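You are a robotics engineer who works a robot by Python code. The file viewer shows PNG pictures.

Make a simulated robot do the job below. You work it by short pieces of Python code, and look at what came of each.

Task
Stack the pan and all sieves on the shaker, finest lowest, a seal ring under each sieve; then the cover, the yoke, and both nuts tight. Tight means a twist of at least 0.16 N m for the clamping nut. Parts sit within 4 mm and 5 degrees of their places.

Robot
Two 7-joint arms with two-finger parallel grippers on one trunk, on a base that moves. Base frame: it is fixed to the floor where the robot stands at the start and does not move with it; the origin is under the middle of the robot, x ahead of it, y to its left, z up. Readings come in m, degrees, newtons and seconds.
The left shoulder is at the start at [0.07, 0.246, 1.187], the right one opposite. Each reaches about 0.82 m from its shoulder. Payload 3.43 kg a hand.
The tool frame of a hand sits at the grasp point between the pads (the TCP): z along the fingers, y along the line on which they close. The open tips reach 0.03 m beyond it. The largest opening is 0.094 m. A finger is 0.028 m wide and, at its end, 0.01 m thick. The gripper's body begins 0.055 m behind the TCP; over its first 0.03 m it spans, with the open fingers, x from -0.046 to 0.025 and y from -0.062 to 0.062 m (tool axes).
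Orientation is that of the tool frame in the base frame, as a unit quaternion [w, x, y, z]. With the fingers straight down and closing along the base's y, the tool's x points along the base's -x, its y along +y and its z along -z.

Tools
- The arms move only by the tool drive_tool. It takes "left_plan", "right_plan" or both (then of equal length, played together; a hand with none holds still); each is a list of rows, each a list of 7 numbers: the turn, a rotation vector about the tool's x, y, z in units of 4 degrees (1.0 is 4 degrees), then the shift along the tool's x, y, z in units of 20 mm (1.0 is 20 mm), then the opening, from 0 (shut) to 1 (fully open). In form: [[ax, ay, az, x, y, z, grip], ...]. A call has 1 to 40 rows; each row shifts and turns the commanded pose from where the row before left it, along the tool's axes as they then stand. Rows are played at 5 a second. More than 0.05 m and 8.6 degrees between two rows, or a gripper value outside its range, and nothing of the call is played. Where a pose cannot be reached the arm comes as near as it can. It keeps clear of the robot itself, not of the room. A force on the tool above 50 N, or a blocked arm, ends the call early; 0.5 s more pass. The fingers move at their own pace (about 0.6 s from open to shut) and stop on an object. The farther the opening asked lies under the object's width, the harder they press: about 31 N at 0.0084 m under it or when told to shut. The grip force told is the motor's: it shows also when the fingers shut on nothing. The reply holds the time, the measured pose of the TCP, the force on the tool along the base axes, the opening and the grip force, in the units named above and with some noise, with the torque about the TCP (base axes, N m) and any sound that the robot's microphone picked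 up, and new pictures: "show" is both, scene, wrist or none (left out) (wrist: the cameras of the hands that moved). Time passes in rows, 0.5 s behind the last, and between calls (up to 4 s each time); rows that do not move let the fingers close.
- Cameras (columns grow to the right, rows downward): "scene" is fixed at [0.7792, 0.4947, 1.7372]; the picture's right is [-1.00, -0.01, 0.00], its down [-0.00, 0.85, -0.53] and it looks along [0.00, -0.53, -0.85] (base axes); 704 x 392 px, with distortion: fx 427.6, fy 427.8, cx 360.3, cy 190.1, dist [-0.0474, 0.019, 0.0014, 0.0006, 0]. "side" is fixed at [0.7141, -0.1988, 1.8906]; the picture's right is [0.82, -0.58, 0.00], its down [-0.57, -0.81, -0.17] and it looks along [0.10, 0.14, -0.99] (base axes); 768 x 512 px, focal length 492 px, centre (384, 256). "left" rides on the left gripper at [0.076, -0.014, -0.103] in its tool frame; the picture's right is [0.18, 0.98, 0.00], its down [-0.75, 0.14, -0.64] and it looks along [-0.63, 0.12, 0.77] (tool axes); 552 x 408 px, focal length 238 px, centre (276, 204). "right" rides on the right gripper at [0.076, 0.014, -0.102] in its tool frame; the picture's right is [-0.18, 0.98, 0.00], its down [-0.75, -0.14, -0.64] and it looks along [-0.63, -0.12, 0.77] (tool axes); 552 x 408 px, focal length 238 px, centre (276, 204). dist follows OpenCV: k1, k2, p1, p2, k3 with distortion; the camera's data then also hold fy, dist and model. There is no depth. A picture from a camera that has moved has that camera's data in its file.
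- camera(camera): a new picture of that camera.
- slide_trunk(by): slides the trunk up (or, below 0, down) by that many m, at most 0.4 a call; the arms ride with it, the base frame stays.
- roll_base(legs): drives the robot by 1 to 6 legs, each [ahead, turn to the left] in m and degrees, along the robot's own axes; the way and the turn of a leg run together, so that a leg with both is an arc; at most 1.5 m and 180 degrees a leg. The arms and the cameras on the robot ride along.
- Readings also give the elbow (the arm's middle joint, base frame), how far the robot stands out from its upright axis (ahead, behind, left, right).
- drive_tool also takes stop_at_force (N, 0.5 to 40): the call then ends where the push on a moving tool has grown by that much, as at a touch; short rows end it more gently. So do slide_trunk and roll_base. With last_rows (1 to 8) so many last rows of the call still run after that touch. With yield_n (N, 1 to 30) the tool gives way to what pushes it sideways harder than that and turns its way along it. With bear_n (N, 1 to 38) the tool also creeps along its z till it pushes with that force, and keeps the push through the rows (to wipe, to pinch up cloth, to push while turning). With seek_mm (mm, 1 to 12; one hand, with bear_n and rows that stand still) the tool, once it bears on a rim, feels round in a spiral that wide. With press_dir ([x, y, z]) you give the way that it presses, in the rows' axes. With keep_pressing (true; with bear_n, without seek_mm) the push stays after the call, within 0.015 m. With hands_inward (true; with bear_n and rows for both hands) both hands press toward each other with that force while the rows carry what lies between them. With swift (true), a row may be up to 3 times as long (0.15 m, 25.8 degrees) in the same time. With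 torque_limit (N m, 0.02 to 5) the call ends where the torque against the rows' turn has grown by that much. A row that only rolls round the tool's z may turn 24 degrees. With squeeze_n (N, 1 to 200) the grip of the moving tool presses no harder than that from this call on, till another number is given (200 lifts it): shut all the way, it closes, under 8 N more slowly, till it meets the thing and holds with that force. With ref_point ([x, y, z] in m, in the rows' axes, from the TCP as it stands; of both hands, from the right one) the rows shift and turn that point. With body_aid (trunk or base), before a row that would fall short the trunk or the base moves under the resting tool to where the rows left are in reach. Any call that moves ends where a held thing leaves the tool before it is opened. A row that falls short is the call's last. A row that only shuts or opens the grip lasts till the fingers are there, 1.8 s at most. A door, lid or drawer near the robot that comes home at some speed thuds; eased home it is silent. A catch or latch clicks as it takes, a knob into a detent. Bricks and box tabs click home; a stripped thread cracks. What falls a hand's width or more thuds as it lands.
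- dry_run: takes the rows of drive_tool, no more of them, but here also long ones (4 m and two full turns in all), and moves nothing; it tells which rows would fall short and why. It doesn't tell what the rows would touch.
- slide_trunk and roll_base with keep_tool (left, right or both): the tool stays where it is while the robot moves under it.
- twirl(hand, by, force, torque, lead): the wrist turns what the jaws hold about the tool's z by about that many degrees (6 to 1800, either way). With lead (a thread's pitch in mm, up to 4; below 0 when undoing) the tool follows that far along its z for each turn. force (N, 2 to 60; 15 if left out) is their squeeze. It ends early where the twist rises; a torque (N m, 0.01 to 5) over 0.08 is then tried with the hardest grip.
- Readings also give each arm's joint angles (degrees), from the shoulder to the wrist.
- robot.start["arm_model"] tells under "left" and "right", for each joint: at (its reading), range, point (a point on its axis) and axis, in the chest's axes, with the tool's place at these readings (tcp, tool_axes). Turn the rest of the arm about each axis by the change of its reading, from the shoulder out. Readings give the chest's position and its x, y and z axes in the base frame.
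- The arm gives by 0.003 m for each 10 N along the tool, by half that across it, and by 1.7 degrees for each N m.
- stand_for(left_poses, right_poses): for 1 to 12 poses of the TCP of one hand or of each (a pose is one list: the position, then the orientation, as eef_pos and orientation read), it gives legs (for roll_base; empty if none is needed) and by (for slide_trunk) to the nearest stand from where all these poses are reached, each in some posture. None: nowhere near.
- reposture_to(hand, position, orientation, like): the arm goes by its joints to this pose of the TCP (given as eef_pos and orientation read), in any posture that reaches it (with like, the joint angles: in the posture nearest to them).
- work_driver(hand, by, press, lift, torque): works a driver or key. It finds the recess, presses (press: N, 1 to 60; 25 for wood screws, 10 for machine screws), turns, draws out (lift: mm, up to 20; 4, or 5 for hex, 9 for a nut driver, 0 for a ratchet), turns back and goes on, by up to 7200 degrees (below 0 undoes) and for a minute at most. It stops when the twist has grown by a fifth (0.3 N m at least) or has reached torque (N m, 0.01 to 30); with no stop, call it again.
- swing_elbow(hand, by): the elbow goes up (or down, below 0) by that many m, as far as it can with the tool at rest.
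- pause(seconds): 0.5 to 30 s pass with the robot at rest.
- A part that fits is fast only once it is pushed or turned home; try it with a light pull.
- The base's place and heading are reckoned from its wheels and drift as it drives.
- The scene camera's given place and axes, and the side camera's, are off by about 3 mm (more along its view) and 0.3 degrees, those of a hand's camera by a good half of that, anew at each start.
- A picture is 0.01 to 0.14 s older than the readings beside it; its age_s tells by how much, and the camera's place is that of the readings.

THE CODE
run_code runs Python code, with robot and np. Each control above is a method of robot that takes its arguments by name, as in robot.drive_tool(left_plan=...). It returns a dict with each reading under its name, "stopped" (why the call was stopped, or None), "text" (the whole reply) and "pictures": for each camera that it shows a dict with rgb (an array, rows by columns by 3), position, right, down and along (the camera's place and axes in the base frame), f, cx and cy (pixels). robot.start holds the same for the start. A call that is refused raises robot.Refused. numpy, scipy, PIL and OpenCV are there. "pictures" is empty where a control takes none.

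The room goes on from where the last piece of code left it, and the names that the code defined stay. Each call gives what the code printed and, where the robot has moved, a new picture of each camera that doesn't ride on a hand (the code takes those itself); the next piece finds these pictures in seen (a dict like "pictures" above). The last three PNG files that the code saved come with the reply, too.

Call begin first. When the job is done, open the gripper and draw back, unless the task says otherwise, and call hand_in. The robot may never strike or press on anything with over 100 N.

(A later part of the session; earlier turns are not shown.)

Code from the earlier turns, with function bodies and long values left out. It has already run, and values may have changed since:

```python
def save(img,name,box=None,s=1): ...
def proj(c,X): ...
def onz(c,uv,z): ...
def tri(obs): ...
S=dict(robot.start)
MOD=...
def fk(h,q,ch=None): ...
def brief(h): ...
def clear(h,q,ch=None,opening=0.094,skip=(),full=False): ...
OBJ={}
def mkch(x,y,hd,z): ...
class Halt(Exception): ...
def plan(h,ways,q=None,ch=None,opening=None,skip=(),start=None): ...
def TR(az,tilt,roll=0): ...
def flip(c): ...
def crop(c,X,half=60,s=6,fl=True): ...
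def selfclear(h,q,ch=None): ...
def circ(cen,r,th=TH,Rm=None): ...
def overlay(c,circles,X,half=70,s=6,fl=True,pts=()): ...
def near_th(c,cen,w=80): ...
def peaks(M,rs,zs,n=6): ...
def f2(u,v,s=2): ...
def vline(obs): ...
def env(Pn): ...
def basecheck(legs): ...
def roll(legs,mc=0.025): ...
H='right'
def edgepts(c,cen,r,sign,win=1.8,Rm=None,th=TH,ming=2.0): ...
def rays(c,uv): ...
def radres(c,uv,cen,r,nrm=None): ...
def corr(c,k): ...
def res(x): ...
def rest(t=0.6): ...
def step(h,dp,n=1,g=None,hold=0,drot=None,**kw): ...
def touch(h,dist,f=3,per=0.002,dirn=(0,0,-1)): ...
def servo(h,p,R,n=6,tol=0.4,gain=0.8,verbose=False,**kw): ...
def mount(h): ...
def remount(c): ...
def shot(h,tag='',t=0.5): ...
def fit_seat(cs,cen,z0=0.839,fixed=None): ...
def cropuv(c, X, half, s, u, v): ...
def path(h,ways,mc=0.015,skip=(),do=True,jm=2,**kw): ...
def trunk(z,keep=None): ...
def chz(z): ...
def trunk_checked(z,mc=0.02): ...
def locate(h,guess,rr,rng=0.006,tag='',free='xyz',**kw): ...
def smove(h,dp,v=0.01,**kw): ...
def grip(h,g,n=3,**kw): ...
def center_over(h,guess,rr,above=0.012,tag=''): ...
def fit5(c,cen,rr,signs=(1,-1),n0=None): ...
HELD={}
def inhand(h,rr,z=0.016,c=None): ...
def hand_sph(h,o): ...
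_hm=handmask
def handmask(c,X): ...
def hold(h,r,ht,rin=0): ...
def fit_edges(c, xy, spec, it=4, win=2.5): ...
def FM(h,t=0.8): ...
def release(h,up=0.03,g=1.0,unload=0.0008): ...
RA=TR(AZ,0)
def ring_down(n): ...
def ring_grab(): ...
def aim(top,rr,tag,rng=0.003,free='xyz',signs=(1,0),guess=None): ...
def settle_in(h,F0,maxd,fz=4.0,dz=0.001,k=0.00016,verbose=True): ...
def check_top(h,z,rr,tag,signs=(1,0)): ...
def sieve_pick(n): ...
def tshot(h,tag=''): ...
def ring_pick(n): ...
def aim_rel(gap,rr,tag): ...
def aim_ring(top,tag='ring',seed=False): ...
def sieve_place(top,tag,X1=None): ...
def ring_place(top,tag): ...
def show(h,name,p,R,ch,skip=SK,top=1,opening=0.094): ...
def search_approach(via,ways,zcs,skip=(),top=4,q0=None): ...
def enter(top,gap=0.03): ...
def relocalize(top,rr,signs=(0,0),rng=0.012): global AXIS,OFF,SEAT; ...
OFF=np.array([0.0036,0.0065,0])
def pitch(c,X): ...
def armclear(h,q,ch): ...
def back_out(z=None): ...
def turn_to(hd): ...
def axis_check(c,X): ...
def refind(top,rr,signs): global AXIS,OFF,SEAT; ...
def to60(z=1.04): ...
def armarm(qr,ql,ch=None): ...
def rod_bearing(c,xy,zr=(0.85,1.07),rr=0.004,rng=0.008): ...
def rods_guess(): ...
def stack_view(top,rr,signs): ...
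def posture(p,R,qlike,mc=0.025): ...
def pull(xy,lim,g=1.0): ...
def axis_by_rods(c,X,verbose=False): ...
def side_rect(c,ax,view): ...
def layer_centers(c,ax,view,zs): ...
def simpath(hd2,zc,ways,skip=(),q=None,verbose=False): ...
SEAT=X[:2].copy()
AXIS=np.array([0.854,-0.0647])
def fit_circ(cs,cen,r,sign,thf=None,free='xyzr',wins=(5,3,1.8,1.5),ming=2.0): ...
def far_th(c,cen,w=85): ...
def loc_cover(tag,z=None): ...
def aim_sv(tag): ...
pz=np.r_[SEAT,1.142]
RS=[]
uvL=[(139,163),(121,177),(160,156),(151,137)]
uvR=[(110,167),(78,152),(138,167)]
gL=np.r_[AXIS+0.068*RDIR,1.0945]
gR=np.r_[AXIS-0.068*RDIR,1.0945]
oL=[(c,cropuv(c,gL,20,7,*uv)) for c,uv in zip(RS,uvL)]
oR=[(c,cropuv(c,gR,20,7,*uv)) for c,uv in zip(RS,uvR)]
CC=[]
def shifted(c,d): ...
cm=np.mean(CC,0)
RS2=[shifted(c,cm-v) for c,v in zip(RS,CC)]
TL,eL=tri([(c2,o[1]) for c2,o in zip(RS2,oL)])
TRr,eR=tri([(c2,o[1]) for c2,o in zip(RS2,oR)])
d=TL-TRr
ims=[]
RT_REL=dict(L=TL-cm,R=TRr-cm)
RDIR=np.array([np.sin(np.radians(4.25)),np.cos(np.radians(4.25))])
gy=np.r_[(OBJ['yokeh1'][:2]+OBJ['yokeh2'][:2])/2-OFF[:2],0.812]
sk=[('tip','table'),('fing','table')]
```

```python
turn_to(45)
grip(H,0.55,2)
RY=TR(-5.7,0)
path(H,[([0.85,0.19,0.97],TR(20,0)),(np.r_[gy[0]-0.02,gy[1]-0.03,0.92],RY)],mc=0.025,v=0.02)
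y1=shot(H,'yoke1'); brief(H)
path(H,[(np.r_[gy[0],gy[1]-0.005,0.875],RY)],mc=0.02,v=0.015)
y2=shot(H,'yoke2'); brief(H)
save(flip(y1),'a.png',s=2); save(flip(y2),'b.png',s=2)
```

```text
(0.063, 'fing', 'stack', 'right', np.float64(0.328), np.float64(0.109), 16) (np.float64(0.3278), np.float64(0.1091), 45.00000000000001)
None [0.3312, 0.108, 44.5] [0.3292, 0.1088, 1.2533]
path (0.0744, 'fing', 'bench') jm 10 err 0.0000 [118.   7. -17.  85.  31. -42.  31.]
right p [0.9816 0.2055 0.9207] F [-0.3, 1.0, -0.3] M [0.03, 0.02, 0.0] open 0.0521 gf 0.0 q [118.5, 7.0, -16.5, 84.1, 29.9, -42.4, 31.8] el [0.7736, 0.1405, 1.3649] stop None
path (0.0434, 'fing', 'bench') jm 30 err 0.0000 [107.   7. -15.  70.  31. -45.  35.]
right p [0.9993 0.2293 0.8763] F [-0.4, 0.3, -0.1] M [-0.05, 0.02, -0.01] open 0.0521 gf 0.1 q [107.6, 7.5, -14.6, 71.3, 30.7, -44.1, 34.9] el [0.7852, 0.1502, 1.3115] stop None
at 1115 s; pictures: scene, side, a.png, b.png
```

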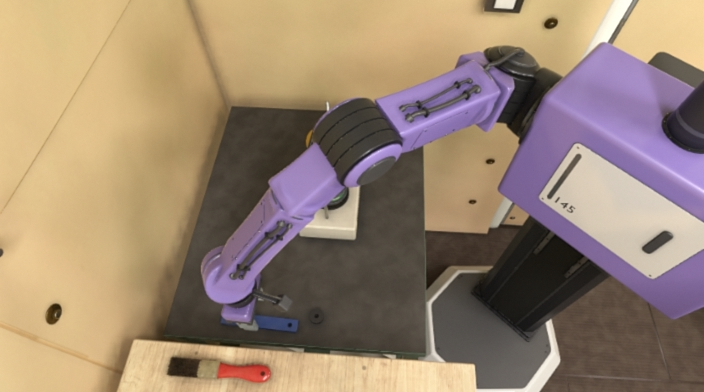

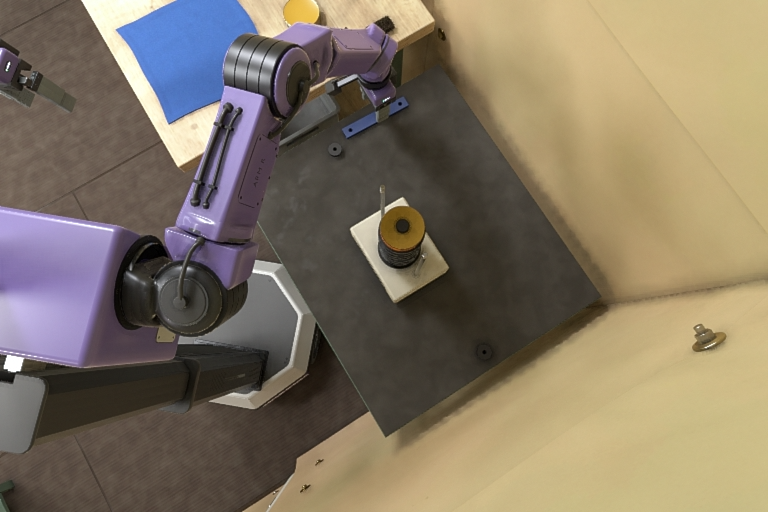

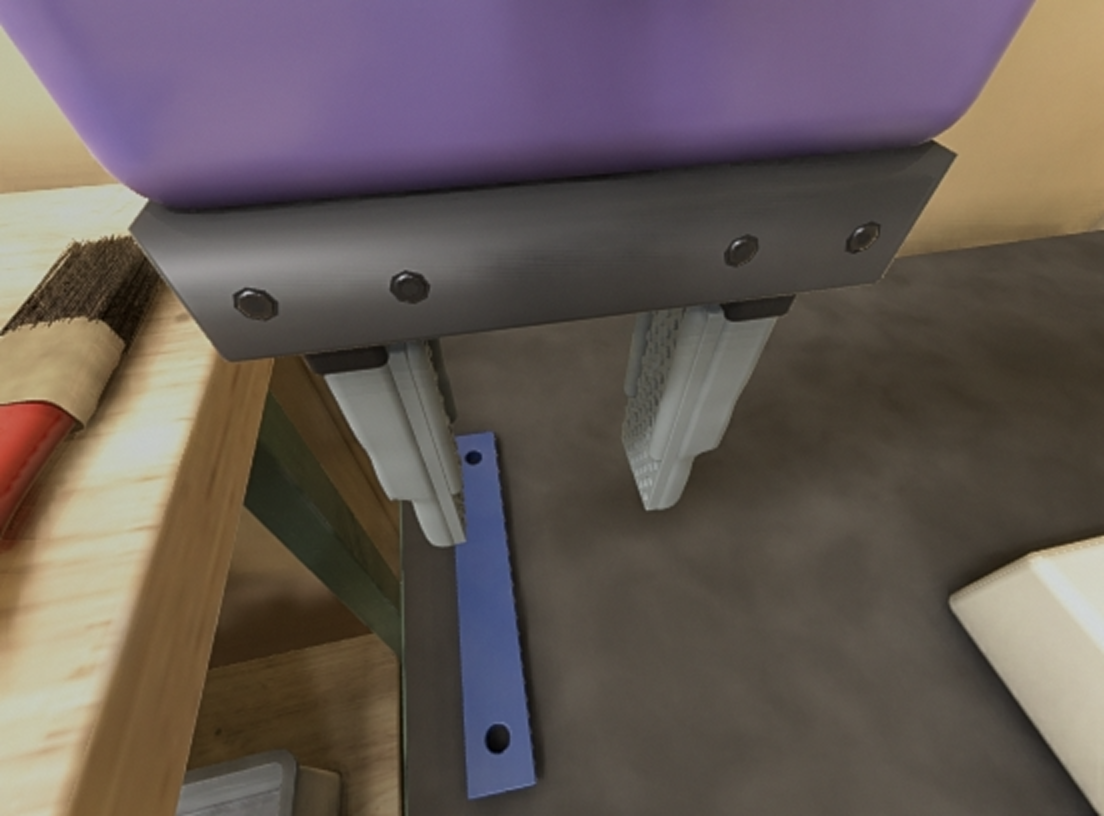

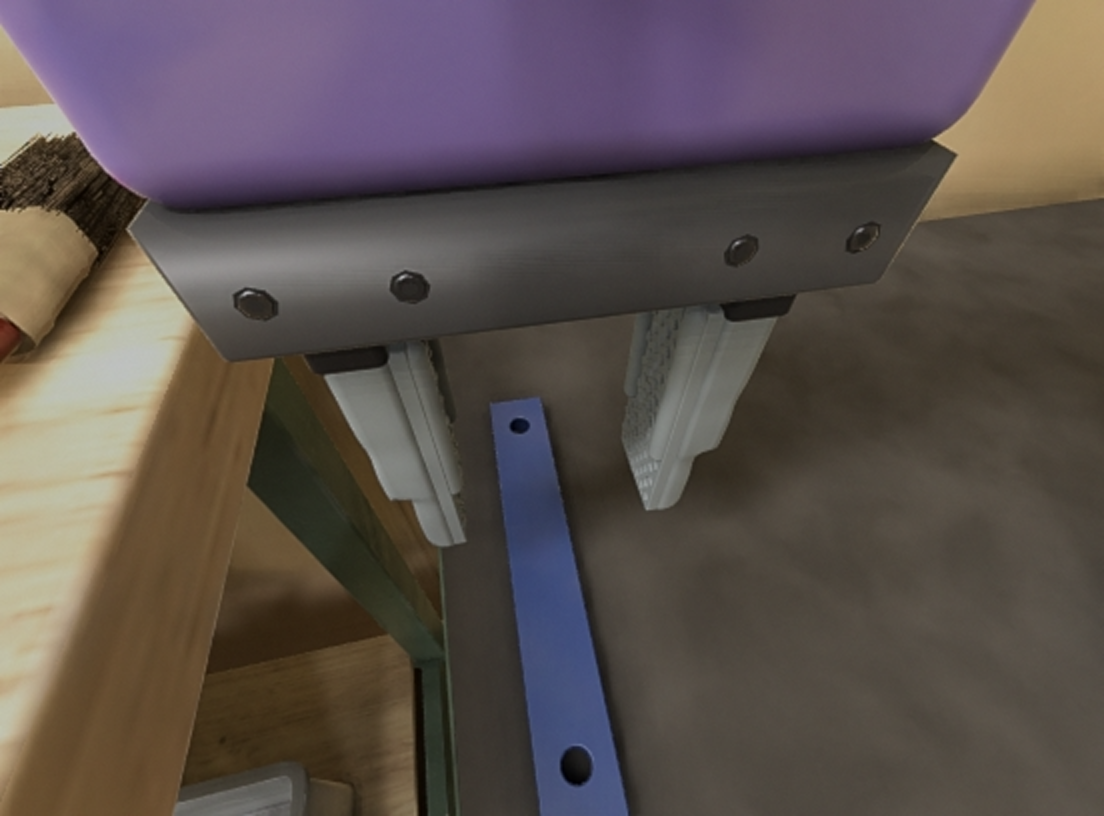

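```python
def fuv(u,v,s=2): return (551-(u+0.5)/s+0.5, 407-(v+0.5)/s+0.5)
hN,eN=tri([(y1,fuv(497,738)),(y2,fuv(576,765))]); hF,eF=tri([(y1,fuv(473,457)),(y2,fuv(519,425))]); print(hN,eN,hF,eF)
for zt in (0.785,0.787,0.789):
  for c,uvs in ((y1,((497,738),(473,457))),(y2,((576,765),(519,425)))):
    vs=[fit_circ([c],onz(c,fuv(*uv),zt),0.005,0,free='xyr',wins=(2.5,1.8,1.5)) for uv in uvs]
    d=vs[1][0]-vs[0][0]; print(zt,c['tag'],vs,'sp %.4f dir %.2f'%(np.linalg.norm(d[:2]),np.degrees(np.arctan2(d[1],d[0]))))
# bench edge
for zb in (0.885,):
    print([onz(y1,fuv(*uv),zb) for uv in ((75,810),(205,360))],[onz(y2,fuv(*uv),zb) for uv in ((10,810),(190,330))])
print([onz(y1,fuv(*uv),0.787) for uv in ((468,798),(535,783),(495,432))],[onz(y2,fuv(*uv),0.787) for uv in ((490,403),(541,398))])
save(np.hstack([overlay(y2,[(v[0][:3],v[0][3])],v[0][:3],20,12) for v in vs]),'a.png')
```

```text
[0.9341 0.2403 0.7903] [0.2758275167771396, 0.3568325010810916] [1.0656 0.226  0.7917] [0.07835378714200043, 0.09229499902683368]
0.785 yoke1 [(array([0.9344, 0.2407, 0.785 , 0.0049]), 0.07, 120), (array([1.0698, 0.2259, 0.785 , 0.0047]), 0.11, 113)] sp 0.1362 dir -6.23
0.785 yoke2 [(array([0.9344, 0.24  , 0.785 , 0.005 ]), 0.06, 120), (array([1.0705, 0.2251, 0.785 , 0.0048]), 0.1, 120)] sp 0.1369 dir -6.23
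0.787 yoke1 [(array([0.9342, 0.2406, 0.787 , 0.0049]), 0.07, 120), (array([1.0685, 0.2259, 0.787 , 0.0046]), 0.11, 112)] sp 0.1350 dir -6.23
0.787 yoke2 [(array([0.9344, 0.2401, 0.787 , 0.0049]), 0.06, 120), (array([1.069 , 0.2254, 0.787 , 0.0047]), 0.1, 120)] sp 0.1354 dir -6.23
0.789 yoke1 [(array([0.934 , 0.2404, 0.789 , 0.0048]), 0.07, 120), (array([1.0671, 0.2259, 0.789 , 0.0046]), 0.11, 112)] sp 0.1339 dir -6.23
0.789 yoke2 [(array([0.9343, 0.2402, 0.789 , 0.0049]), 0.06, 120), (array([1.0675, 0.2257, 0.789 , 0.0047]), 0.1, 120)] sp 0.1340 dir -6.23
[array([0.9368, 0.3231, 0.885 ]), array([1.0746, 0.3185, 0.885 ])] [array([0.9484, 0.3237, 0.885 ]), array([1.0524, 0.3181, 0.885 ])]
[array([0.9192, 0.2549, 0.787 ]), array([0.9165, 0.2297, 0.787 ]), array([1.0828, 0.2101, 0.787 ])] [array([1.0871, 0.2363, 0.787 ]), array([1.0831, 0.2104, 0.787 ])]
at 1115 s; pictures: a.png
```

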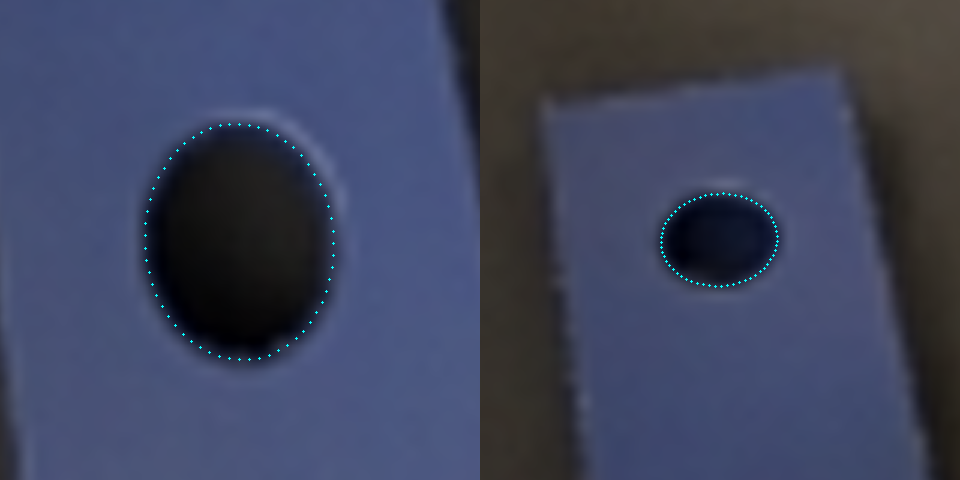

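```python
RY=TR(-6.23,0); yN=np.array([0.9342,0.2403,0.789]); yF=np.array([1.0673,0.2258,0.789])
def loc_yoke(tag,gN,gF,c=None,zfree=True):
    c=shot(H,tag) if c is None else c; zt=gN[2]
    for it in range(3):
        a=fit_circ([c],np.r_[gN[:2],zt],0.00485,0,free='xy',wins=(3.5,2.2,1.5)); b=fit_circ([c],np.r_[gF[:2],zt],0.0047,0,free='xy',wins=(3,2,1.5))
        gN,gF=a[0][:3],b[0][:3]; sp=np.linalg.norm((gF-gN)[:2])
        if not zfree: break
        cz=np.array(c['position']); k=0.134/sp; gN=cz+(gN-cz)*k; gF=cz+(gF-cz)*k; zt=gN[2]
    p,R=c['pose']; d=(gF-gN)@R; ang=np.degrees(np.arctan2(d[1],-d[0]))
    print(tag,'N',np.round((gN-p)@R*1000,1),'F',np.round((gF-p)@R*1000,1),a[1:],b[1:],'yaw in tool %.2f'%ang,'mid rel',np.round(((gN+gF)/2-p)*1000,1),'z',zt)
    return gN,gF,ang,c
grip(H,0.48,2)
path(H,[(np.r_[(yN+yF)[:2]/2,0.845],RY)],mc=0.015,v=0.012,skip=sk)
yN,yF,ang,c=loc_yoke('yoke3',yN,yF); d=(yN+yF)/2-c['pose'][0]
smove(H,d+[0,0,0.0305+0.003],v=0.006,stop_at_force=3)
yN,yF,ang,c=loc_yoke('yoke4',yN,yF); save(flip(c),'a.png',s=2); brief(H)
```

```text
path (0.0296, 'body', 'bench') jm 31 err 0.0000 [101.   8. -14.  65.  31. -44.  36.]
yoke3 N [65.1  0.4 55.5] F [-68.9   1.1  55.8] (0.09, 120) (0.09, 120) yaw in tool 0.29 mid rel [  2.1   0.4 -55.7] z 0.786246822581538
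yoke4 N [68.4 -0.7 34.6] F [-65.6  -0.   34.9] (0.1, 120) (0.1, 19) yaw in tool 0.26 mid rel [ -1.3  -0.2 -34.7] z 0.787569876681192
right p [1.0027 0.234  0.8223] F [0.8, 0.3, 0.2] M [0.0, -0.04, -0.02] open 0.0456 gf 0.1 q [97.3, 8.5, -13.1, 61.3, 31.2, -43.8, 36.7] el [0.7894, 0.1512, 1.2612] stop None
at 1119 s; pictures: scene, side, a.png
```

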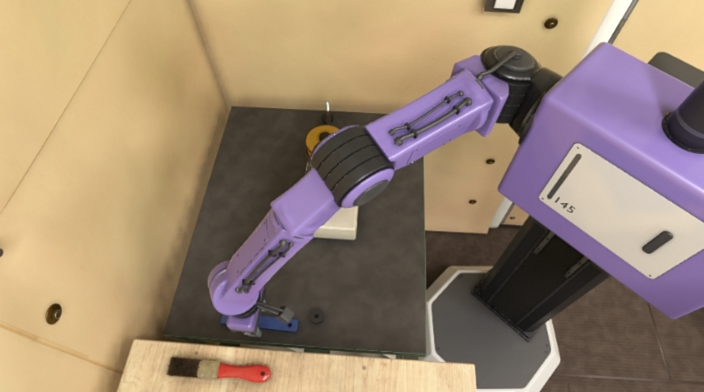

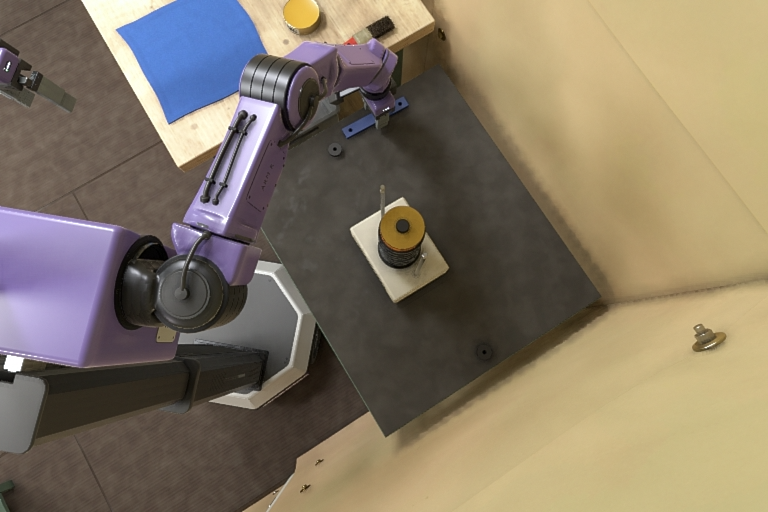

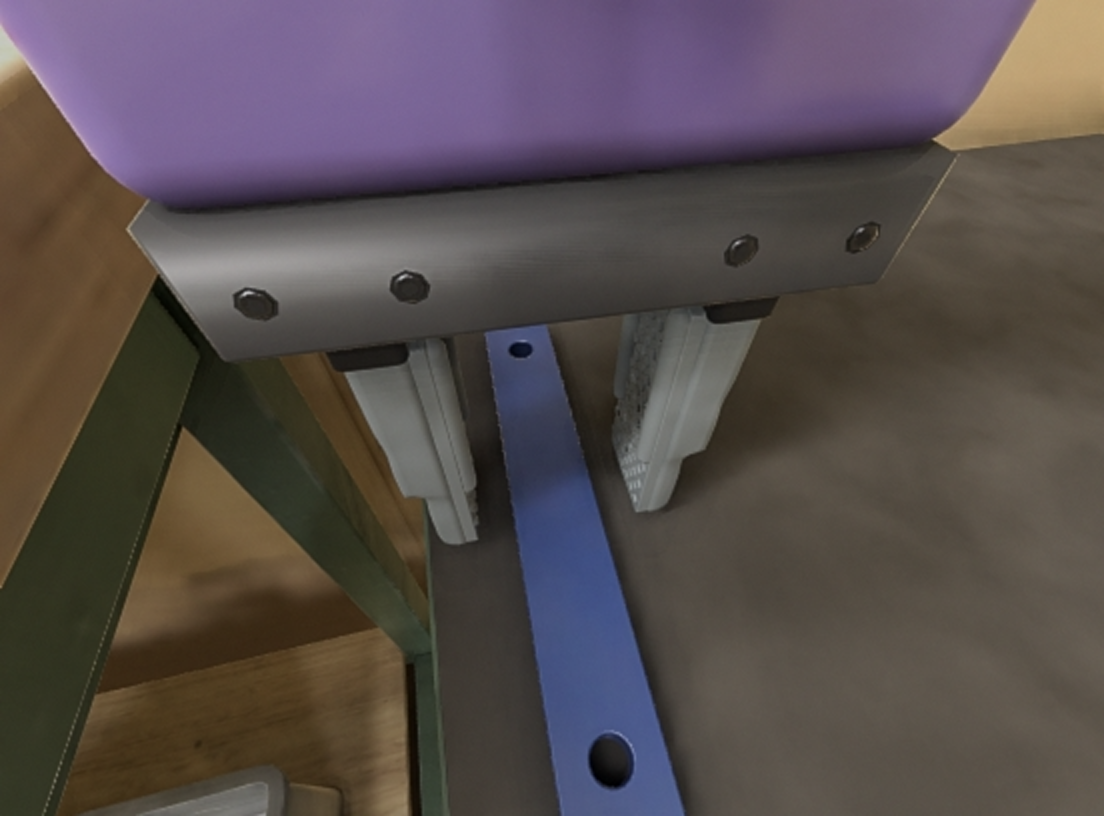

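```python
p,R=c['pose']
for off in (0,0.003,0.005,0.007,0.009):
    for zt in (0.023,):
        N=p+R@[0.067+off,0,zt]; F=p+R@[-0.067+off,0,zt]
        f=lambda X:np.round((np.array([551,407])-proj(c,X)[0])*2)
        print(off,f(N),f(N+R@[0.005,0,0]),f(F),f(F+R@[-0.005,0,0]))
```

```text
0 [611. 748.] [618. 778.] [518. 323.] [516. 315.]
0.003 [615. 766.] [622. 798.] [519. 329.] [517. 320.]
0.005 [618. 778.] [625. 811.] [520. 332.] [518. 323.]
0.007 [621. 791.] [628. 824.] [521. 336.] [519. 327.]
0.009 [624. 804.] [631. 839.] [521. 339.] [520. 330.]
at 1119 s; pictures: none, as the robot has not moved
```

```python
d=(yN+yF)/2-p-R@[0.004,0,0]
smove(H,np.r_[d[:2],-0.008],v=0.004,stop_at_force=3)
r=touch(H,0.008,f=2.5,per=0.001); brief(H)
step(H,[0,0,0.0012],1,hold=1)
_hm0=_hm
def nomask(f,*a,**k):
    global _hm
    _hm=lambda c,X: np.ones(len(X),bool)
    try: return f(*a,**k)
    finally: _hm=_hm0
c=shot(H,'yoke5'); yc5=c; brief(H)
grip(H,0.0,6,squeeze_n=28); brief(H)
if not 0.022<S[H+'_opening']<0.029: raise Halt('yoke width')
smove(H,[0,0,0.008],v=0.002); smove(H,[0,-0.004,0.025],v=0.008)
c=shot(H,'yoke6'); yc6=c; rest(1.0); brief(H)
save(flip(c),'a.png',s=2)
p,R=c['pose']; N=p+R@[0.071,0,0.023]; F=p+R@[-0.063,0,0.023]
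p5,R5=yc5['pose']
save(np.vstack([np.hstack([crop(cc,pp+RR@t,22,10) for t in ([0.071,0,0.023],[-0.063,0,0.023])]) for cc,pp,RR in ((yc5,p5,R5),(c,p,R))]),'b.png')
```

```text
STOPPED: stopped in row 8 (right hand): the force on the tool changed by as much as was asked; the commanded pose now lies on the row's line, as far along as the tool got
right p [1.0059 0.2332 0.8094] F [-0.3, 0.2, 0.6] M [-0.02, -0.01, -0.01] open 0.0456 gf 0.1 q [94.5, 9.0, -12.8, 58.1, 31.3, -44.3, 37.1] el [0.7943, 0.1478, 1.2456] stop stopped in row 8 (right hand): the force on the tool changed by as much as was asked; the commanded pose now lies on the row's line, as far along as the tool got
right p [1.0055 0.2326 0.8101] F [-0.4, -0.5, 0.3] M [-0.01, 0.01, -0.03] open 0.0456 gf 0.0 q [94.7, 9.0, -12.8, 58.3, 31.2, -44.2, 37.1] el [0.7956, 0.1492, 1.2429] stop None
right p [1.0055 0.2325 0.8104] F [0.5, 0.0, -0.5] M [0.0, 0.01, 0.01] open 0.0255 gf 31.3 q [94.7, 9.0, -12.8, 58.3, 31.2, -44.2, 37.1] el [0.7956, 0.1492, 1.2429] stop None
right p [1.0059 0.2298 0.8434] F [1.0, -0.4, -1.0] M [-0.03, 0.0, -0.02] open 0.0255 gf 31.3 q [101.1, 8.8, -13.6, 64.6, 30.6, -44.2, 36.3] el [0.7918, 0.1486, 1.2812] stop None
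at 1129 s; pictures: scene, side, a.png, b.png
```

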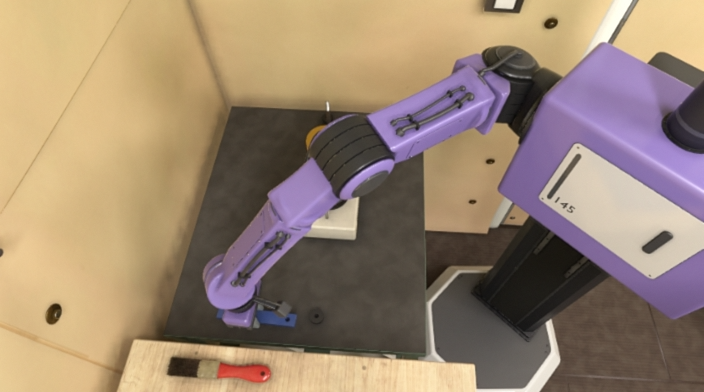

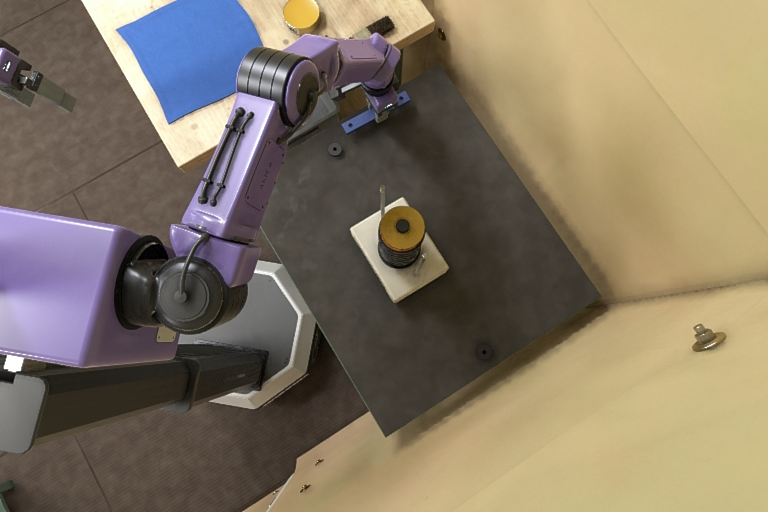

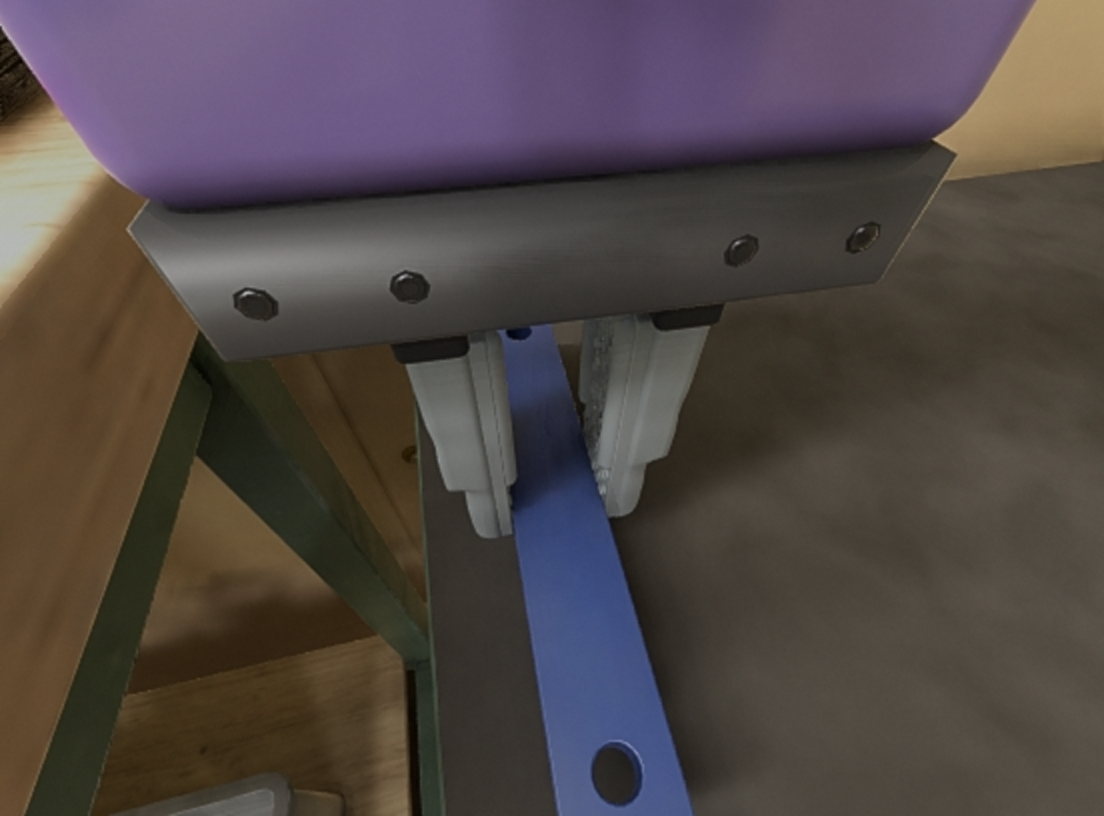

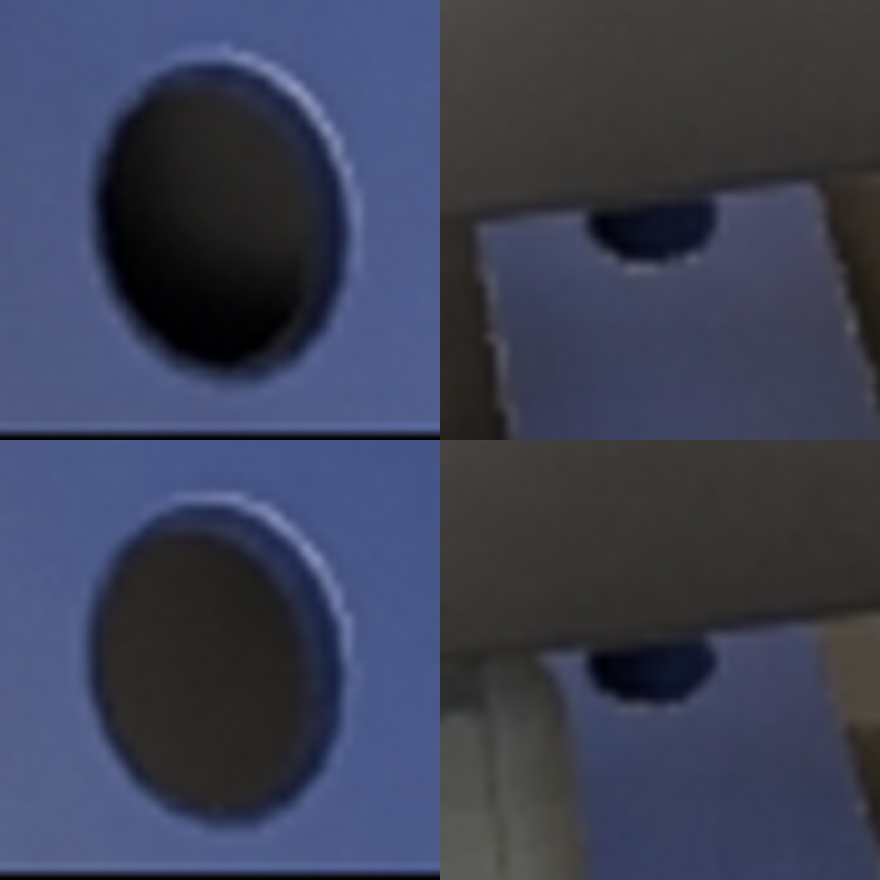

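```python
ZY=0.0228
def yoke_inhand(c,N0=(0.071,0,ZY),F0=(-0.063,0,ZY)):
    p,R=c['pose']
    a=nomask(fit_circ,[c],p+R@np.array(N0),0.00485,0,free='xyr',wins=(2.0,1.6,1.5))
    b=nomask(fit_circ,[c],p+R@np.array(F0),0.0047,0,free='xy',wins=(2.0,1.6,1.5),thf=lambda c,x:near_th(c,x,75))
    N=(a[0][:3]-p)@R; F=(b[0][:3]-p)@R; print('N',np.round(N*1000,2),'r',a[0][3],a[1:],'F',np.round(F*1000,2),b[1:],'sp',np.linalg.norm(N-F),'yaw',np.degrees(np.arctan2((F-N)[1],(N-F)[0])))
    return N,F,a,b
yoke_inhand(yc5); YN,YF,a,b=yoke_inhand(yc6)
save(np.hstack([overlay(yc6,[(v[0][:3],v[0][3])],v[0][:3],22,12) for v in (a,b)]),'a.png')
_hs_held=hand_sph
def hand_sph(h,o):
    L=list(_hs_held(h,o))
    if HELD.get('bar')==h:
        for xx in np.linspace(-0.075,0.083,16):
            for yy in (-0.008,0.008): L.append((np.array([xx,yy,ZY+0.0045]),0.0055,'held'))
    return L
HELD.clear(); HELD['bar']=H
ways=[([0.99,0.20,0.92],RY),([0.86,0.19,0.98],TR(30,0)),([0.76,0.19,1.0],TR(80,0)),([0.705,0.19,1.0],TR(118,0))]
for i in range(1,5): pl=path(H,ways[:i],do=False)
x,y,hd=S['robot x, y, heading']; qh=pl['q']
print(fk(H,qh,mkch(x,y,12,1.253))[0], [ (hh,clear(H,qh,mkch(x+OFF[0],y+OFF[1],hh,1.253),0.026)) for hh in (45,35,25,18,12)], selfclear(H,qh))
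ways2=[([0.745,-0.06,1.06],TR(85.75,0)),([0.78,-0.065,1.12],TR(85.75,0)),([0.81,-0.065,1.14],TR(85.75,0)),([0.852,-0.061,1.14],TR(85.75,0))]
for i in range(1,5): print(plan(H,ways2[:i],q=qh,ch=mkch(x,y,12,1.253)))
```

```text
N [70.89 -0.12 22.8 ] r 0.004955108701794871 (0.04, 120) F [-62.92   0.53  22.8 ] (0.08, 60) sp 0.13380924287470938 yaw 0.2753047898830643
N [70.99  0.15 22.8 ] r 0.005030749635616573 (0.04, 120) F [-62.71   0.66  22.8 ] (0.09, 60) sp 0.13370594103079908 yaw 0.21890086044719015
path (0.0411, 'body', 'bench') jm 32 err 0.0000 [118.   9. -17.  83.  29. -43.  32.]
path (0.0411, 'body', 'bench') jm 27 err 0.0000 [142.   4. -10. 117.  15. -29.   5.]
path (0.0411, 'body', 'bench') jm 10 err 0.0000 [153.   3.   1. 134.  -5. -22. -20.]
path (0.0411, 'body', 'bench') jm 2 err 0.0000 [155.   3.   9. 142. -20. -18. -37.]
[ 0.6906 -0.0269  0.9998] [(45, (0.1054, 'held', 'bench')), (35, (0.1064, 'held', 'stack')), (25, (0.0812, 'held', 'stack')), (18, (0.0741, 'body', 'stack')), (12, (0.0688, 'body', 'stack'))] 0.08080524379866152
{'cl': (0.0383, 'fing', 'stack'), 'err': np.float64(2.3891918127681166e-07), 'aerr': np.float64(3.419025780597786e-05), 'jm': 2.9930341456658027, 'q': array([164.2037,  14.0784,   3.0059, 134.2597, -17.0704, -38.4746, -41.7024]), 'q4': np.float64(134.2597107279746)}
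{'cl': (0.0296, 'tip', 'stack'), 'err': np.float64(2.3891918127681166e-07), 'aerr': np.float64(3.779835164392748e-05), 'jm': 0.5942719787402098, 'q': array([169.4057,  17.1378,   3.4333, 126.0263,  -9.9778, -54.3921, -41.754 ]), 'q4': np.float64(126.02632282457401)}
{'cl': (0.0294, 'held', 'rodL'), 'err': np.float64(2.3891918127681166e-07), 'aerr': np.float64(3.779835164392748e-05), 'jm': 0.5942719787402098, 'q': array([167.1574,  17.6575,   4.3815, 118.6738,  -7.1934, -60.4225, -42.0291]), 'q4': np.float64(118.67379242454376)}
{'cl': (0.0102, 'held', 'rodL'), 'err': np.float64(2.3891918127681166e-07), 'aerr': np.float64(3.779835164392748e-05), 'jm': 0.5942719787402098, 'q': array([159.9926,  17.4833,   6.0116, 108.9235,  -5.76  , -63.5257, -42.8642]), 'q4': np.float64(108.92345714102652)}
at 1129 s; pictures: a.png
```

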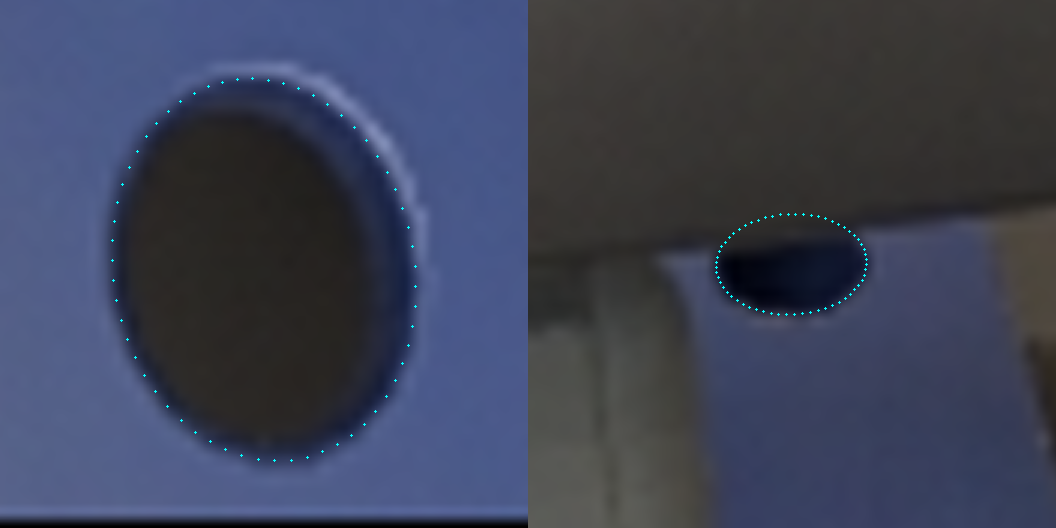

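```python
ways=[([0.99,0.20,0.92],RY),([0.86,0.19,0.98],TR(30,0)),([0.77,0.19,1.0],TR(80,0)),([0.72,0.195,1.0],TR(118,0))]
path(H,ways,mc=0.025,v=0.018,jm=2); brief(H)
turn_to(9.5); brief(H)
AZY=85.75
ways2=[([0.755,-0.06,1.06],TR(AZY,0)),([0.785,-0.063,1.105],TR(AZY,0)),([0.81,-0.063,1.135],TR(AZY,0)),([0.852,-0.061,1.142],TR(AZY,0))]
for i in range(1,5): path(H,ways2[:i],do=False)
```

```text
path (0.0411, 'body', 'bench') jm 5 err 0.0000 [154.   5.   8. 139. -21. -20. -38.]
right p [0.7205 0.1937 1.0014] F [0.6, 0.2, -1.0] M [-0.05, 0.0, 0.0] open 0.0255 gf 31.4 q [154.7, 5.8, 7.6, 139.3, -22.2, -20.9, -37.2] el [0.6783, 0.0723, 1.5028] stop None
(0.0443, 'fing', 'stack', 'right', np.float64(0.331), np.float64(0.108), 13) (np.float64(0.3312), np.float64(0.108), 9.500000000000021)
None [0.3313, 0.1114, 10.4] [0.33, 0.1086, 1.2515]
right p [ 0.6999 -0.0399  1.0008] F [0.7, -0.3, -1.4] M [0.01, -0.01, -0.01] open 0.0255 gf 30.8 q [154.6, 5.7, 7.7, 139.2, -22.2, -21.0, -37.2] el [0.5987, -0.1175, 1.4993] stop None
path (0.0286, 'fing', 'stack') jm 6 err 0.0000 [162.  15.   5. 131. -17. -41. -41.]
path (0.0192, 'tip', 'stack') jm 5 err 0.0000 [165.  17.   6. 124. -12. -53. -41.]
path (0.0192, 'tip', 'stack') jm 5 err 0.0000 [165.  18.   7. 117.  -8. -60. -41.]
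path (0.0104, 'held', 'rodL') jm 5 err 0.0000 [159.  18.   8. 107.  -6. -65. -42.]
at 1141 s; pictures: scene, side
```

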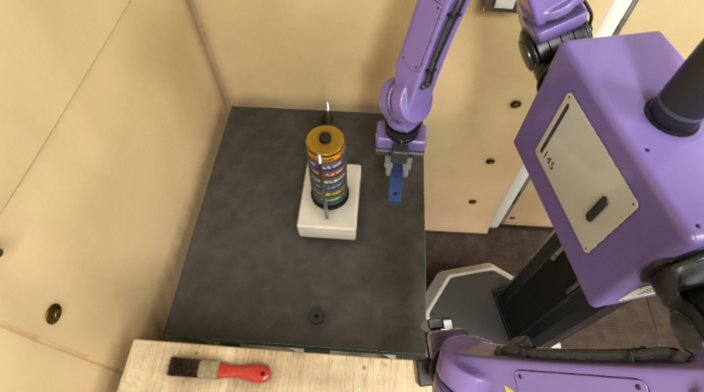

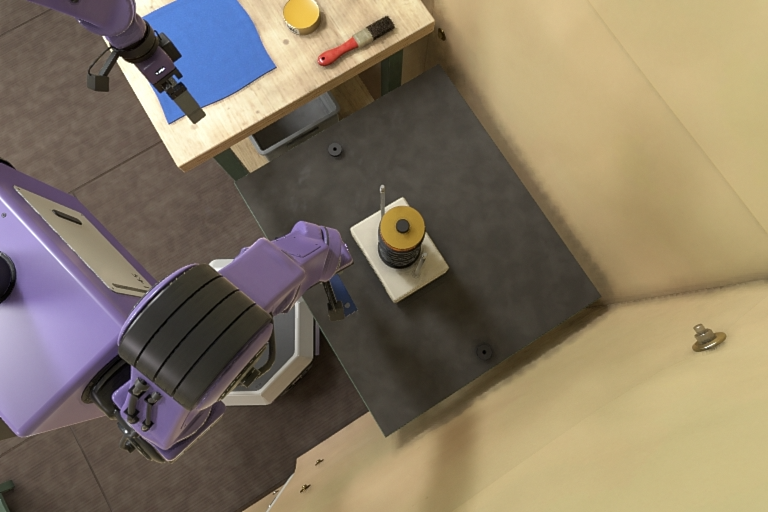

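```python
RY2=TR(AZY,0)
path(H,ways2[:3]+[([0.826,-0.06,1.143],RY2)],mc=0.01,v=0.014,jm=2); brief(H)
c=shot(H,'yk_pre'); yp1=c
gL=cm+RT_REL['L']; gR=cm+RT_REL['R']
save(flip(c),'a.png',s=2)
save(np.hstack([overlay(c,[(T,0.003)],T,24,11) for T in (gL,gR)]),'b.png')
```

```text
path (0.0187, 'held', 'rodL') jm 5 err 0.0000 [163.  18.   8. 113.  -7. -63. -41.]
right p [ 0.827  -0.0629  1.1443] F [-0.3, 0.6, -1.3] M [0.0, -0.03, 0.0] open 0.0255 gf 30.2 q [162.7, 17.9, 7.4, 112.9, -6.5, -63.1, -41.6] el [0.5663, -0.1831, 1.5073] stop None
at 1148 s; pictures: scene, side, a.png, b.png
```

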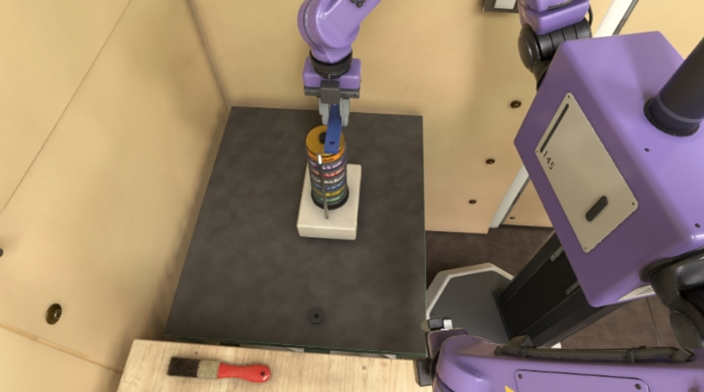

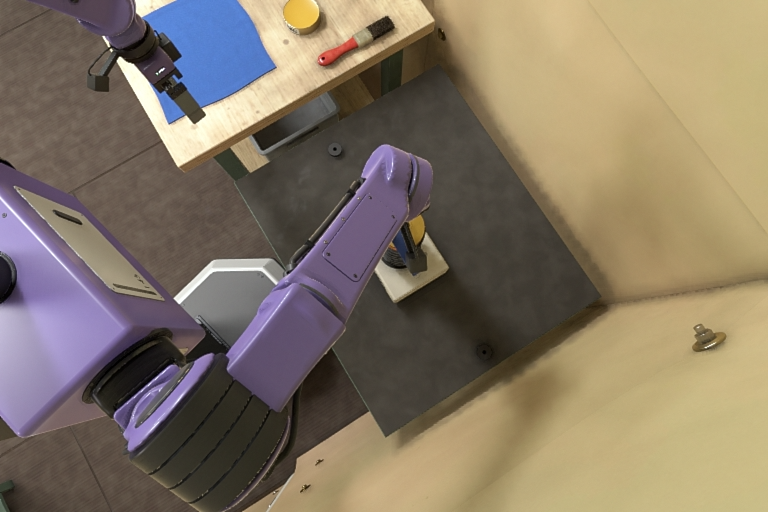

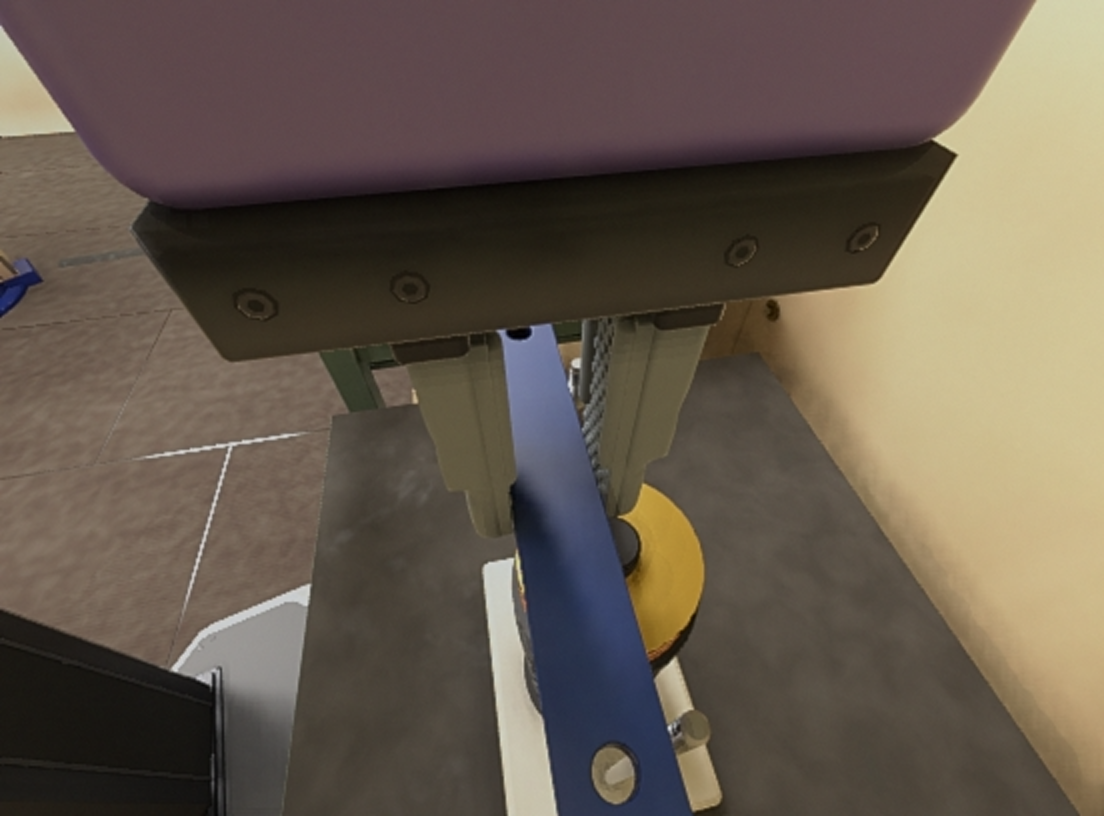

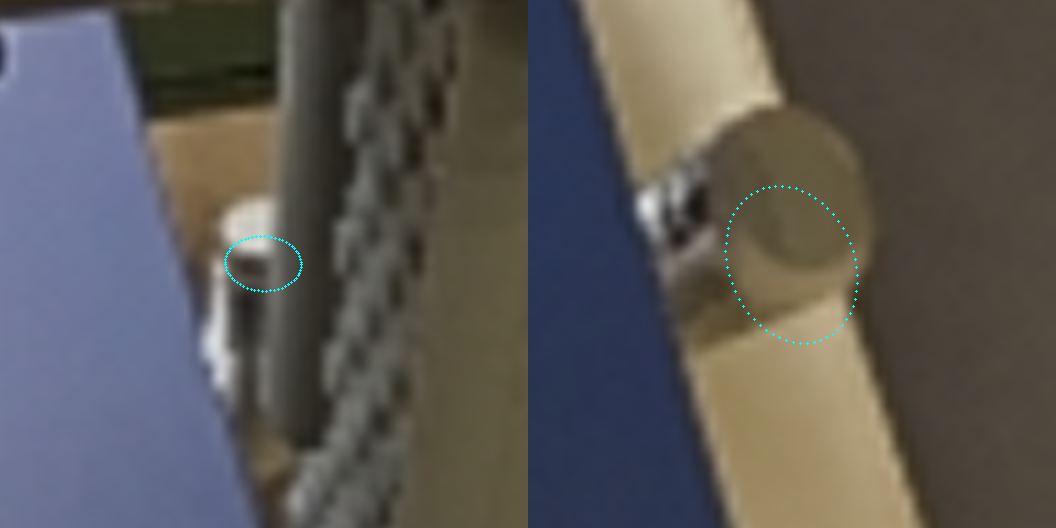

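```python
ZR=1.093
L1=onz(c,cropuv(c,gL,24,11,260,227),ZR); R1=onz(c,cropuv(c,gR,24,11,275,195),ZR)
def rodrep(c,L,Rr):
    p,R=c['pose']; d=L-Rr; print('L',L,'R',Rr,'sp %.4f dir %.2f'%(np.linalg.norm(d[:2]),np.degrees(np.arctan2(d[0],d[1]))),'tool L',np.round((L-p)@R*1000,1),'tool R',np.round((Rr-p)@R*1000,1))
    h=R@(YF-YN); print(' bar dir %.2f'%np.degrees(np.arctan2(h[0],h[1])),'bar dz %.1f'%(h[2]*1000),'errN',np.round((Rr-p-R@YN)*1000,1),'errF',np.round((L-p-R@YF)*1000,1))
rodrep(c,L1,R1)
smove(H,[0.0035,0.003,-0.009],v=0.004,stop_at_force=3)
c=shot(H,'yk_pre2'); yp2=c
save(np.hstack([overlay(c,[(T,0.003)],T,24,11) for T in (L1,R1)]),'b.png'); brief(H)
```

```text
L [0.8576 0.0056 1.093 ] R [ 0.8486 -0.1293  1.093 ] sp 0.1352 dir 3.82 tool L [-70.1 -25.3  51.5] tool R [ 65.1 -26.4  50.8]
 bar dir 4.08 bar dz 0.7 errN [ 26.8   4.  -28.1] errF [ 26.3   5.5 -28.8]
right p [ 0.8307 -0.0581  1.1324] F [-0.4, 0.4, -0.5] M [0.01, -0.01, -0.01] open 0.0255 gf 30.9 q [160.8, 17.5, 7.8, 112.3, -7.1, -61.6, -41.7] el [0.5764, -0.1769, 1.5072] stop None
at 1149 s; pictures: scene, side, b.png
```

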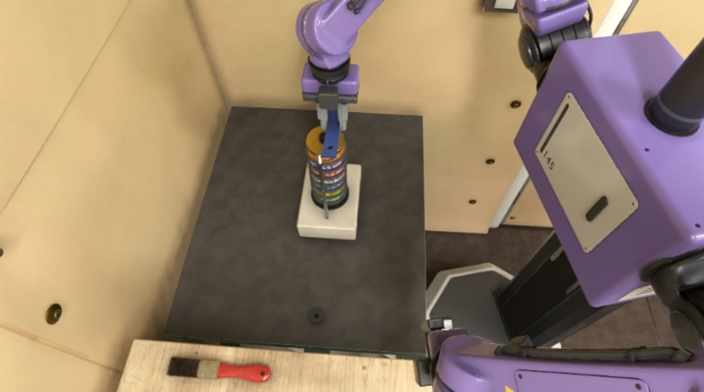

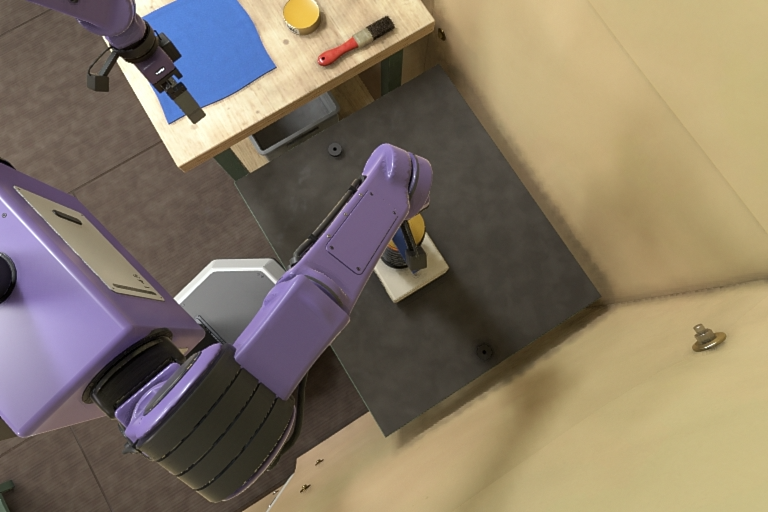

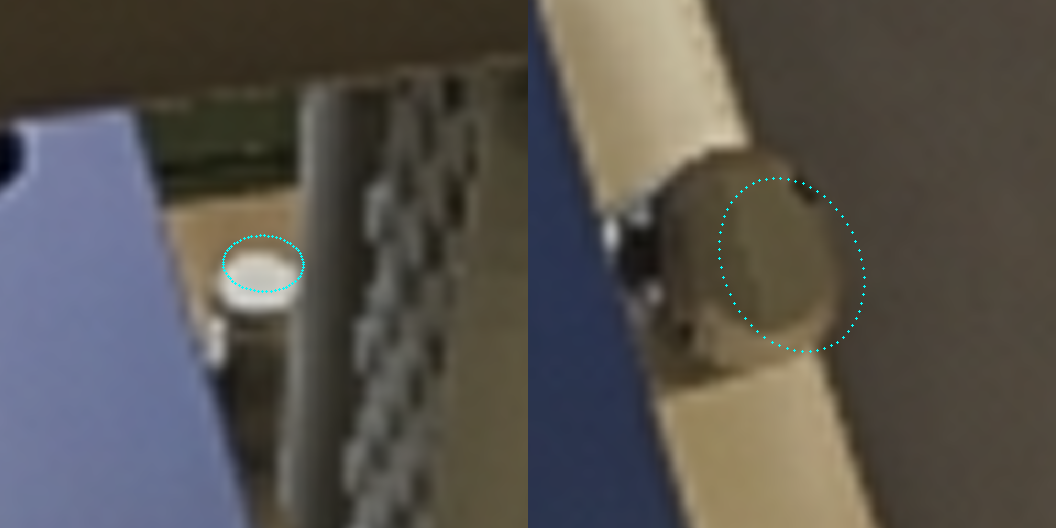

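```python
L2=onz(c,cropuv(c,L1,24,11,259,282),ZR); R2=onz(c,cropuv(c,R1,24,11,237,250),ZR); rodrep(c,L2,R2)
p,R=c['pose']; e=R2-p-R@YN
smove(H,np.r_[e[:2],0],v=0.004,stop_at_force=3)
c=shot(H,'yk_over'); yp3=c; p,R=c['pose']; brief(H)
hb=p+R@(YN+[0,0,0.009])
save(overlay(c,[(p+R@YN,0.005),(hb,0.005),(np.r_[hb[:2],ZR],0.003)],hb,24,18),'b.png')
```

```text
L [0.8567 0.0037 1.093 ] R [ 0.8477 -0.1286  1.093 ] sp 0.1326 dir 3.89 tool L [-63.4 -21.6  39.6] tool R [ 69.3 -22.5  38.9]
 bar dir 4.08 bar dz 0.7 errN [ 22.6   0.1 -16.2] errF [ 22.1  -0.9 -16.9]
right p [ 0.8541 -0.0582  1.1323] F [-0.1, 0.3, -1.8] M [0.03, -0.05, -0.02] open 0.0255 gf 30.3 q [157.1, 17.4, 8.4, 106.8, -6.2, -63.6, -42.4] el [0.5924, -0.1781, 1.4963] stop None
at 1152 s; pictures: scene, side, b.png
```

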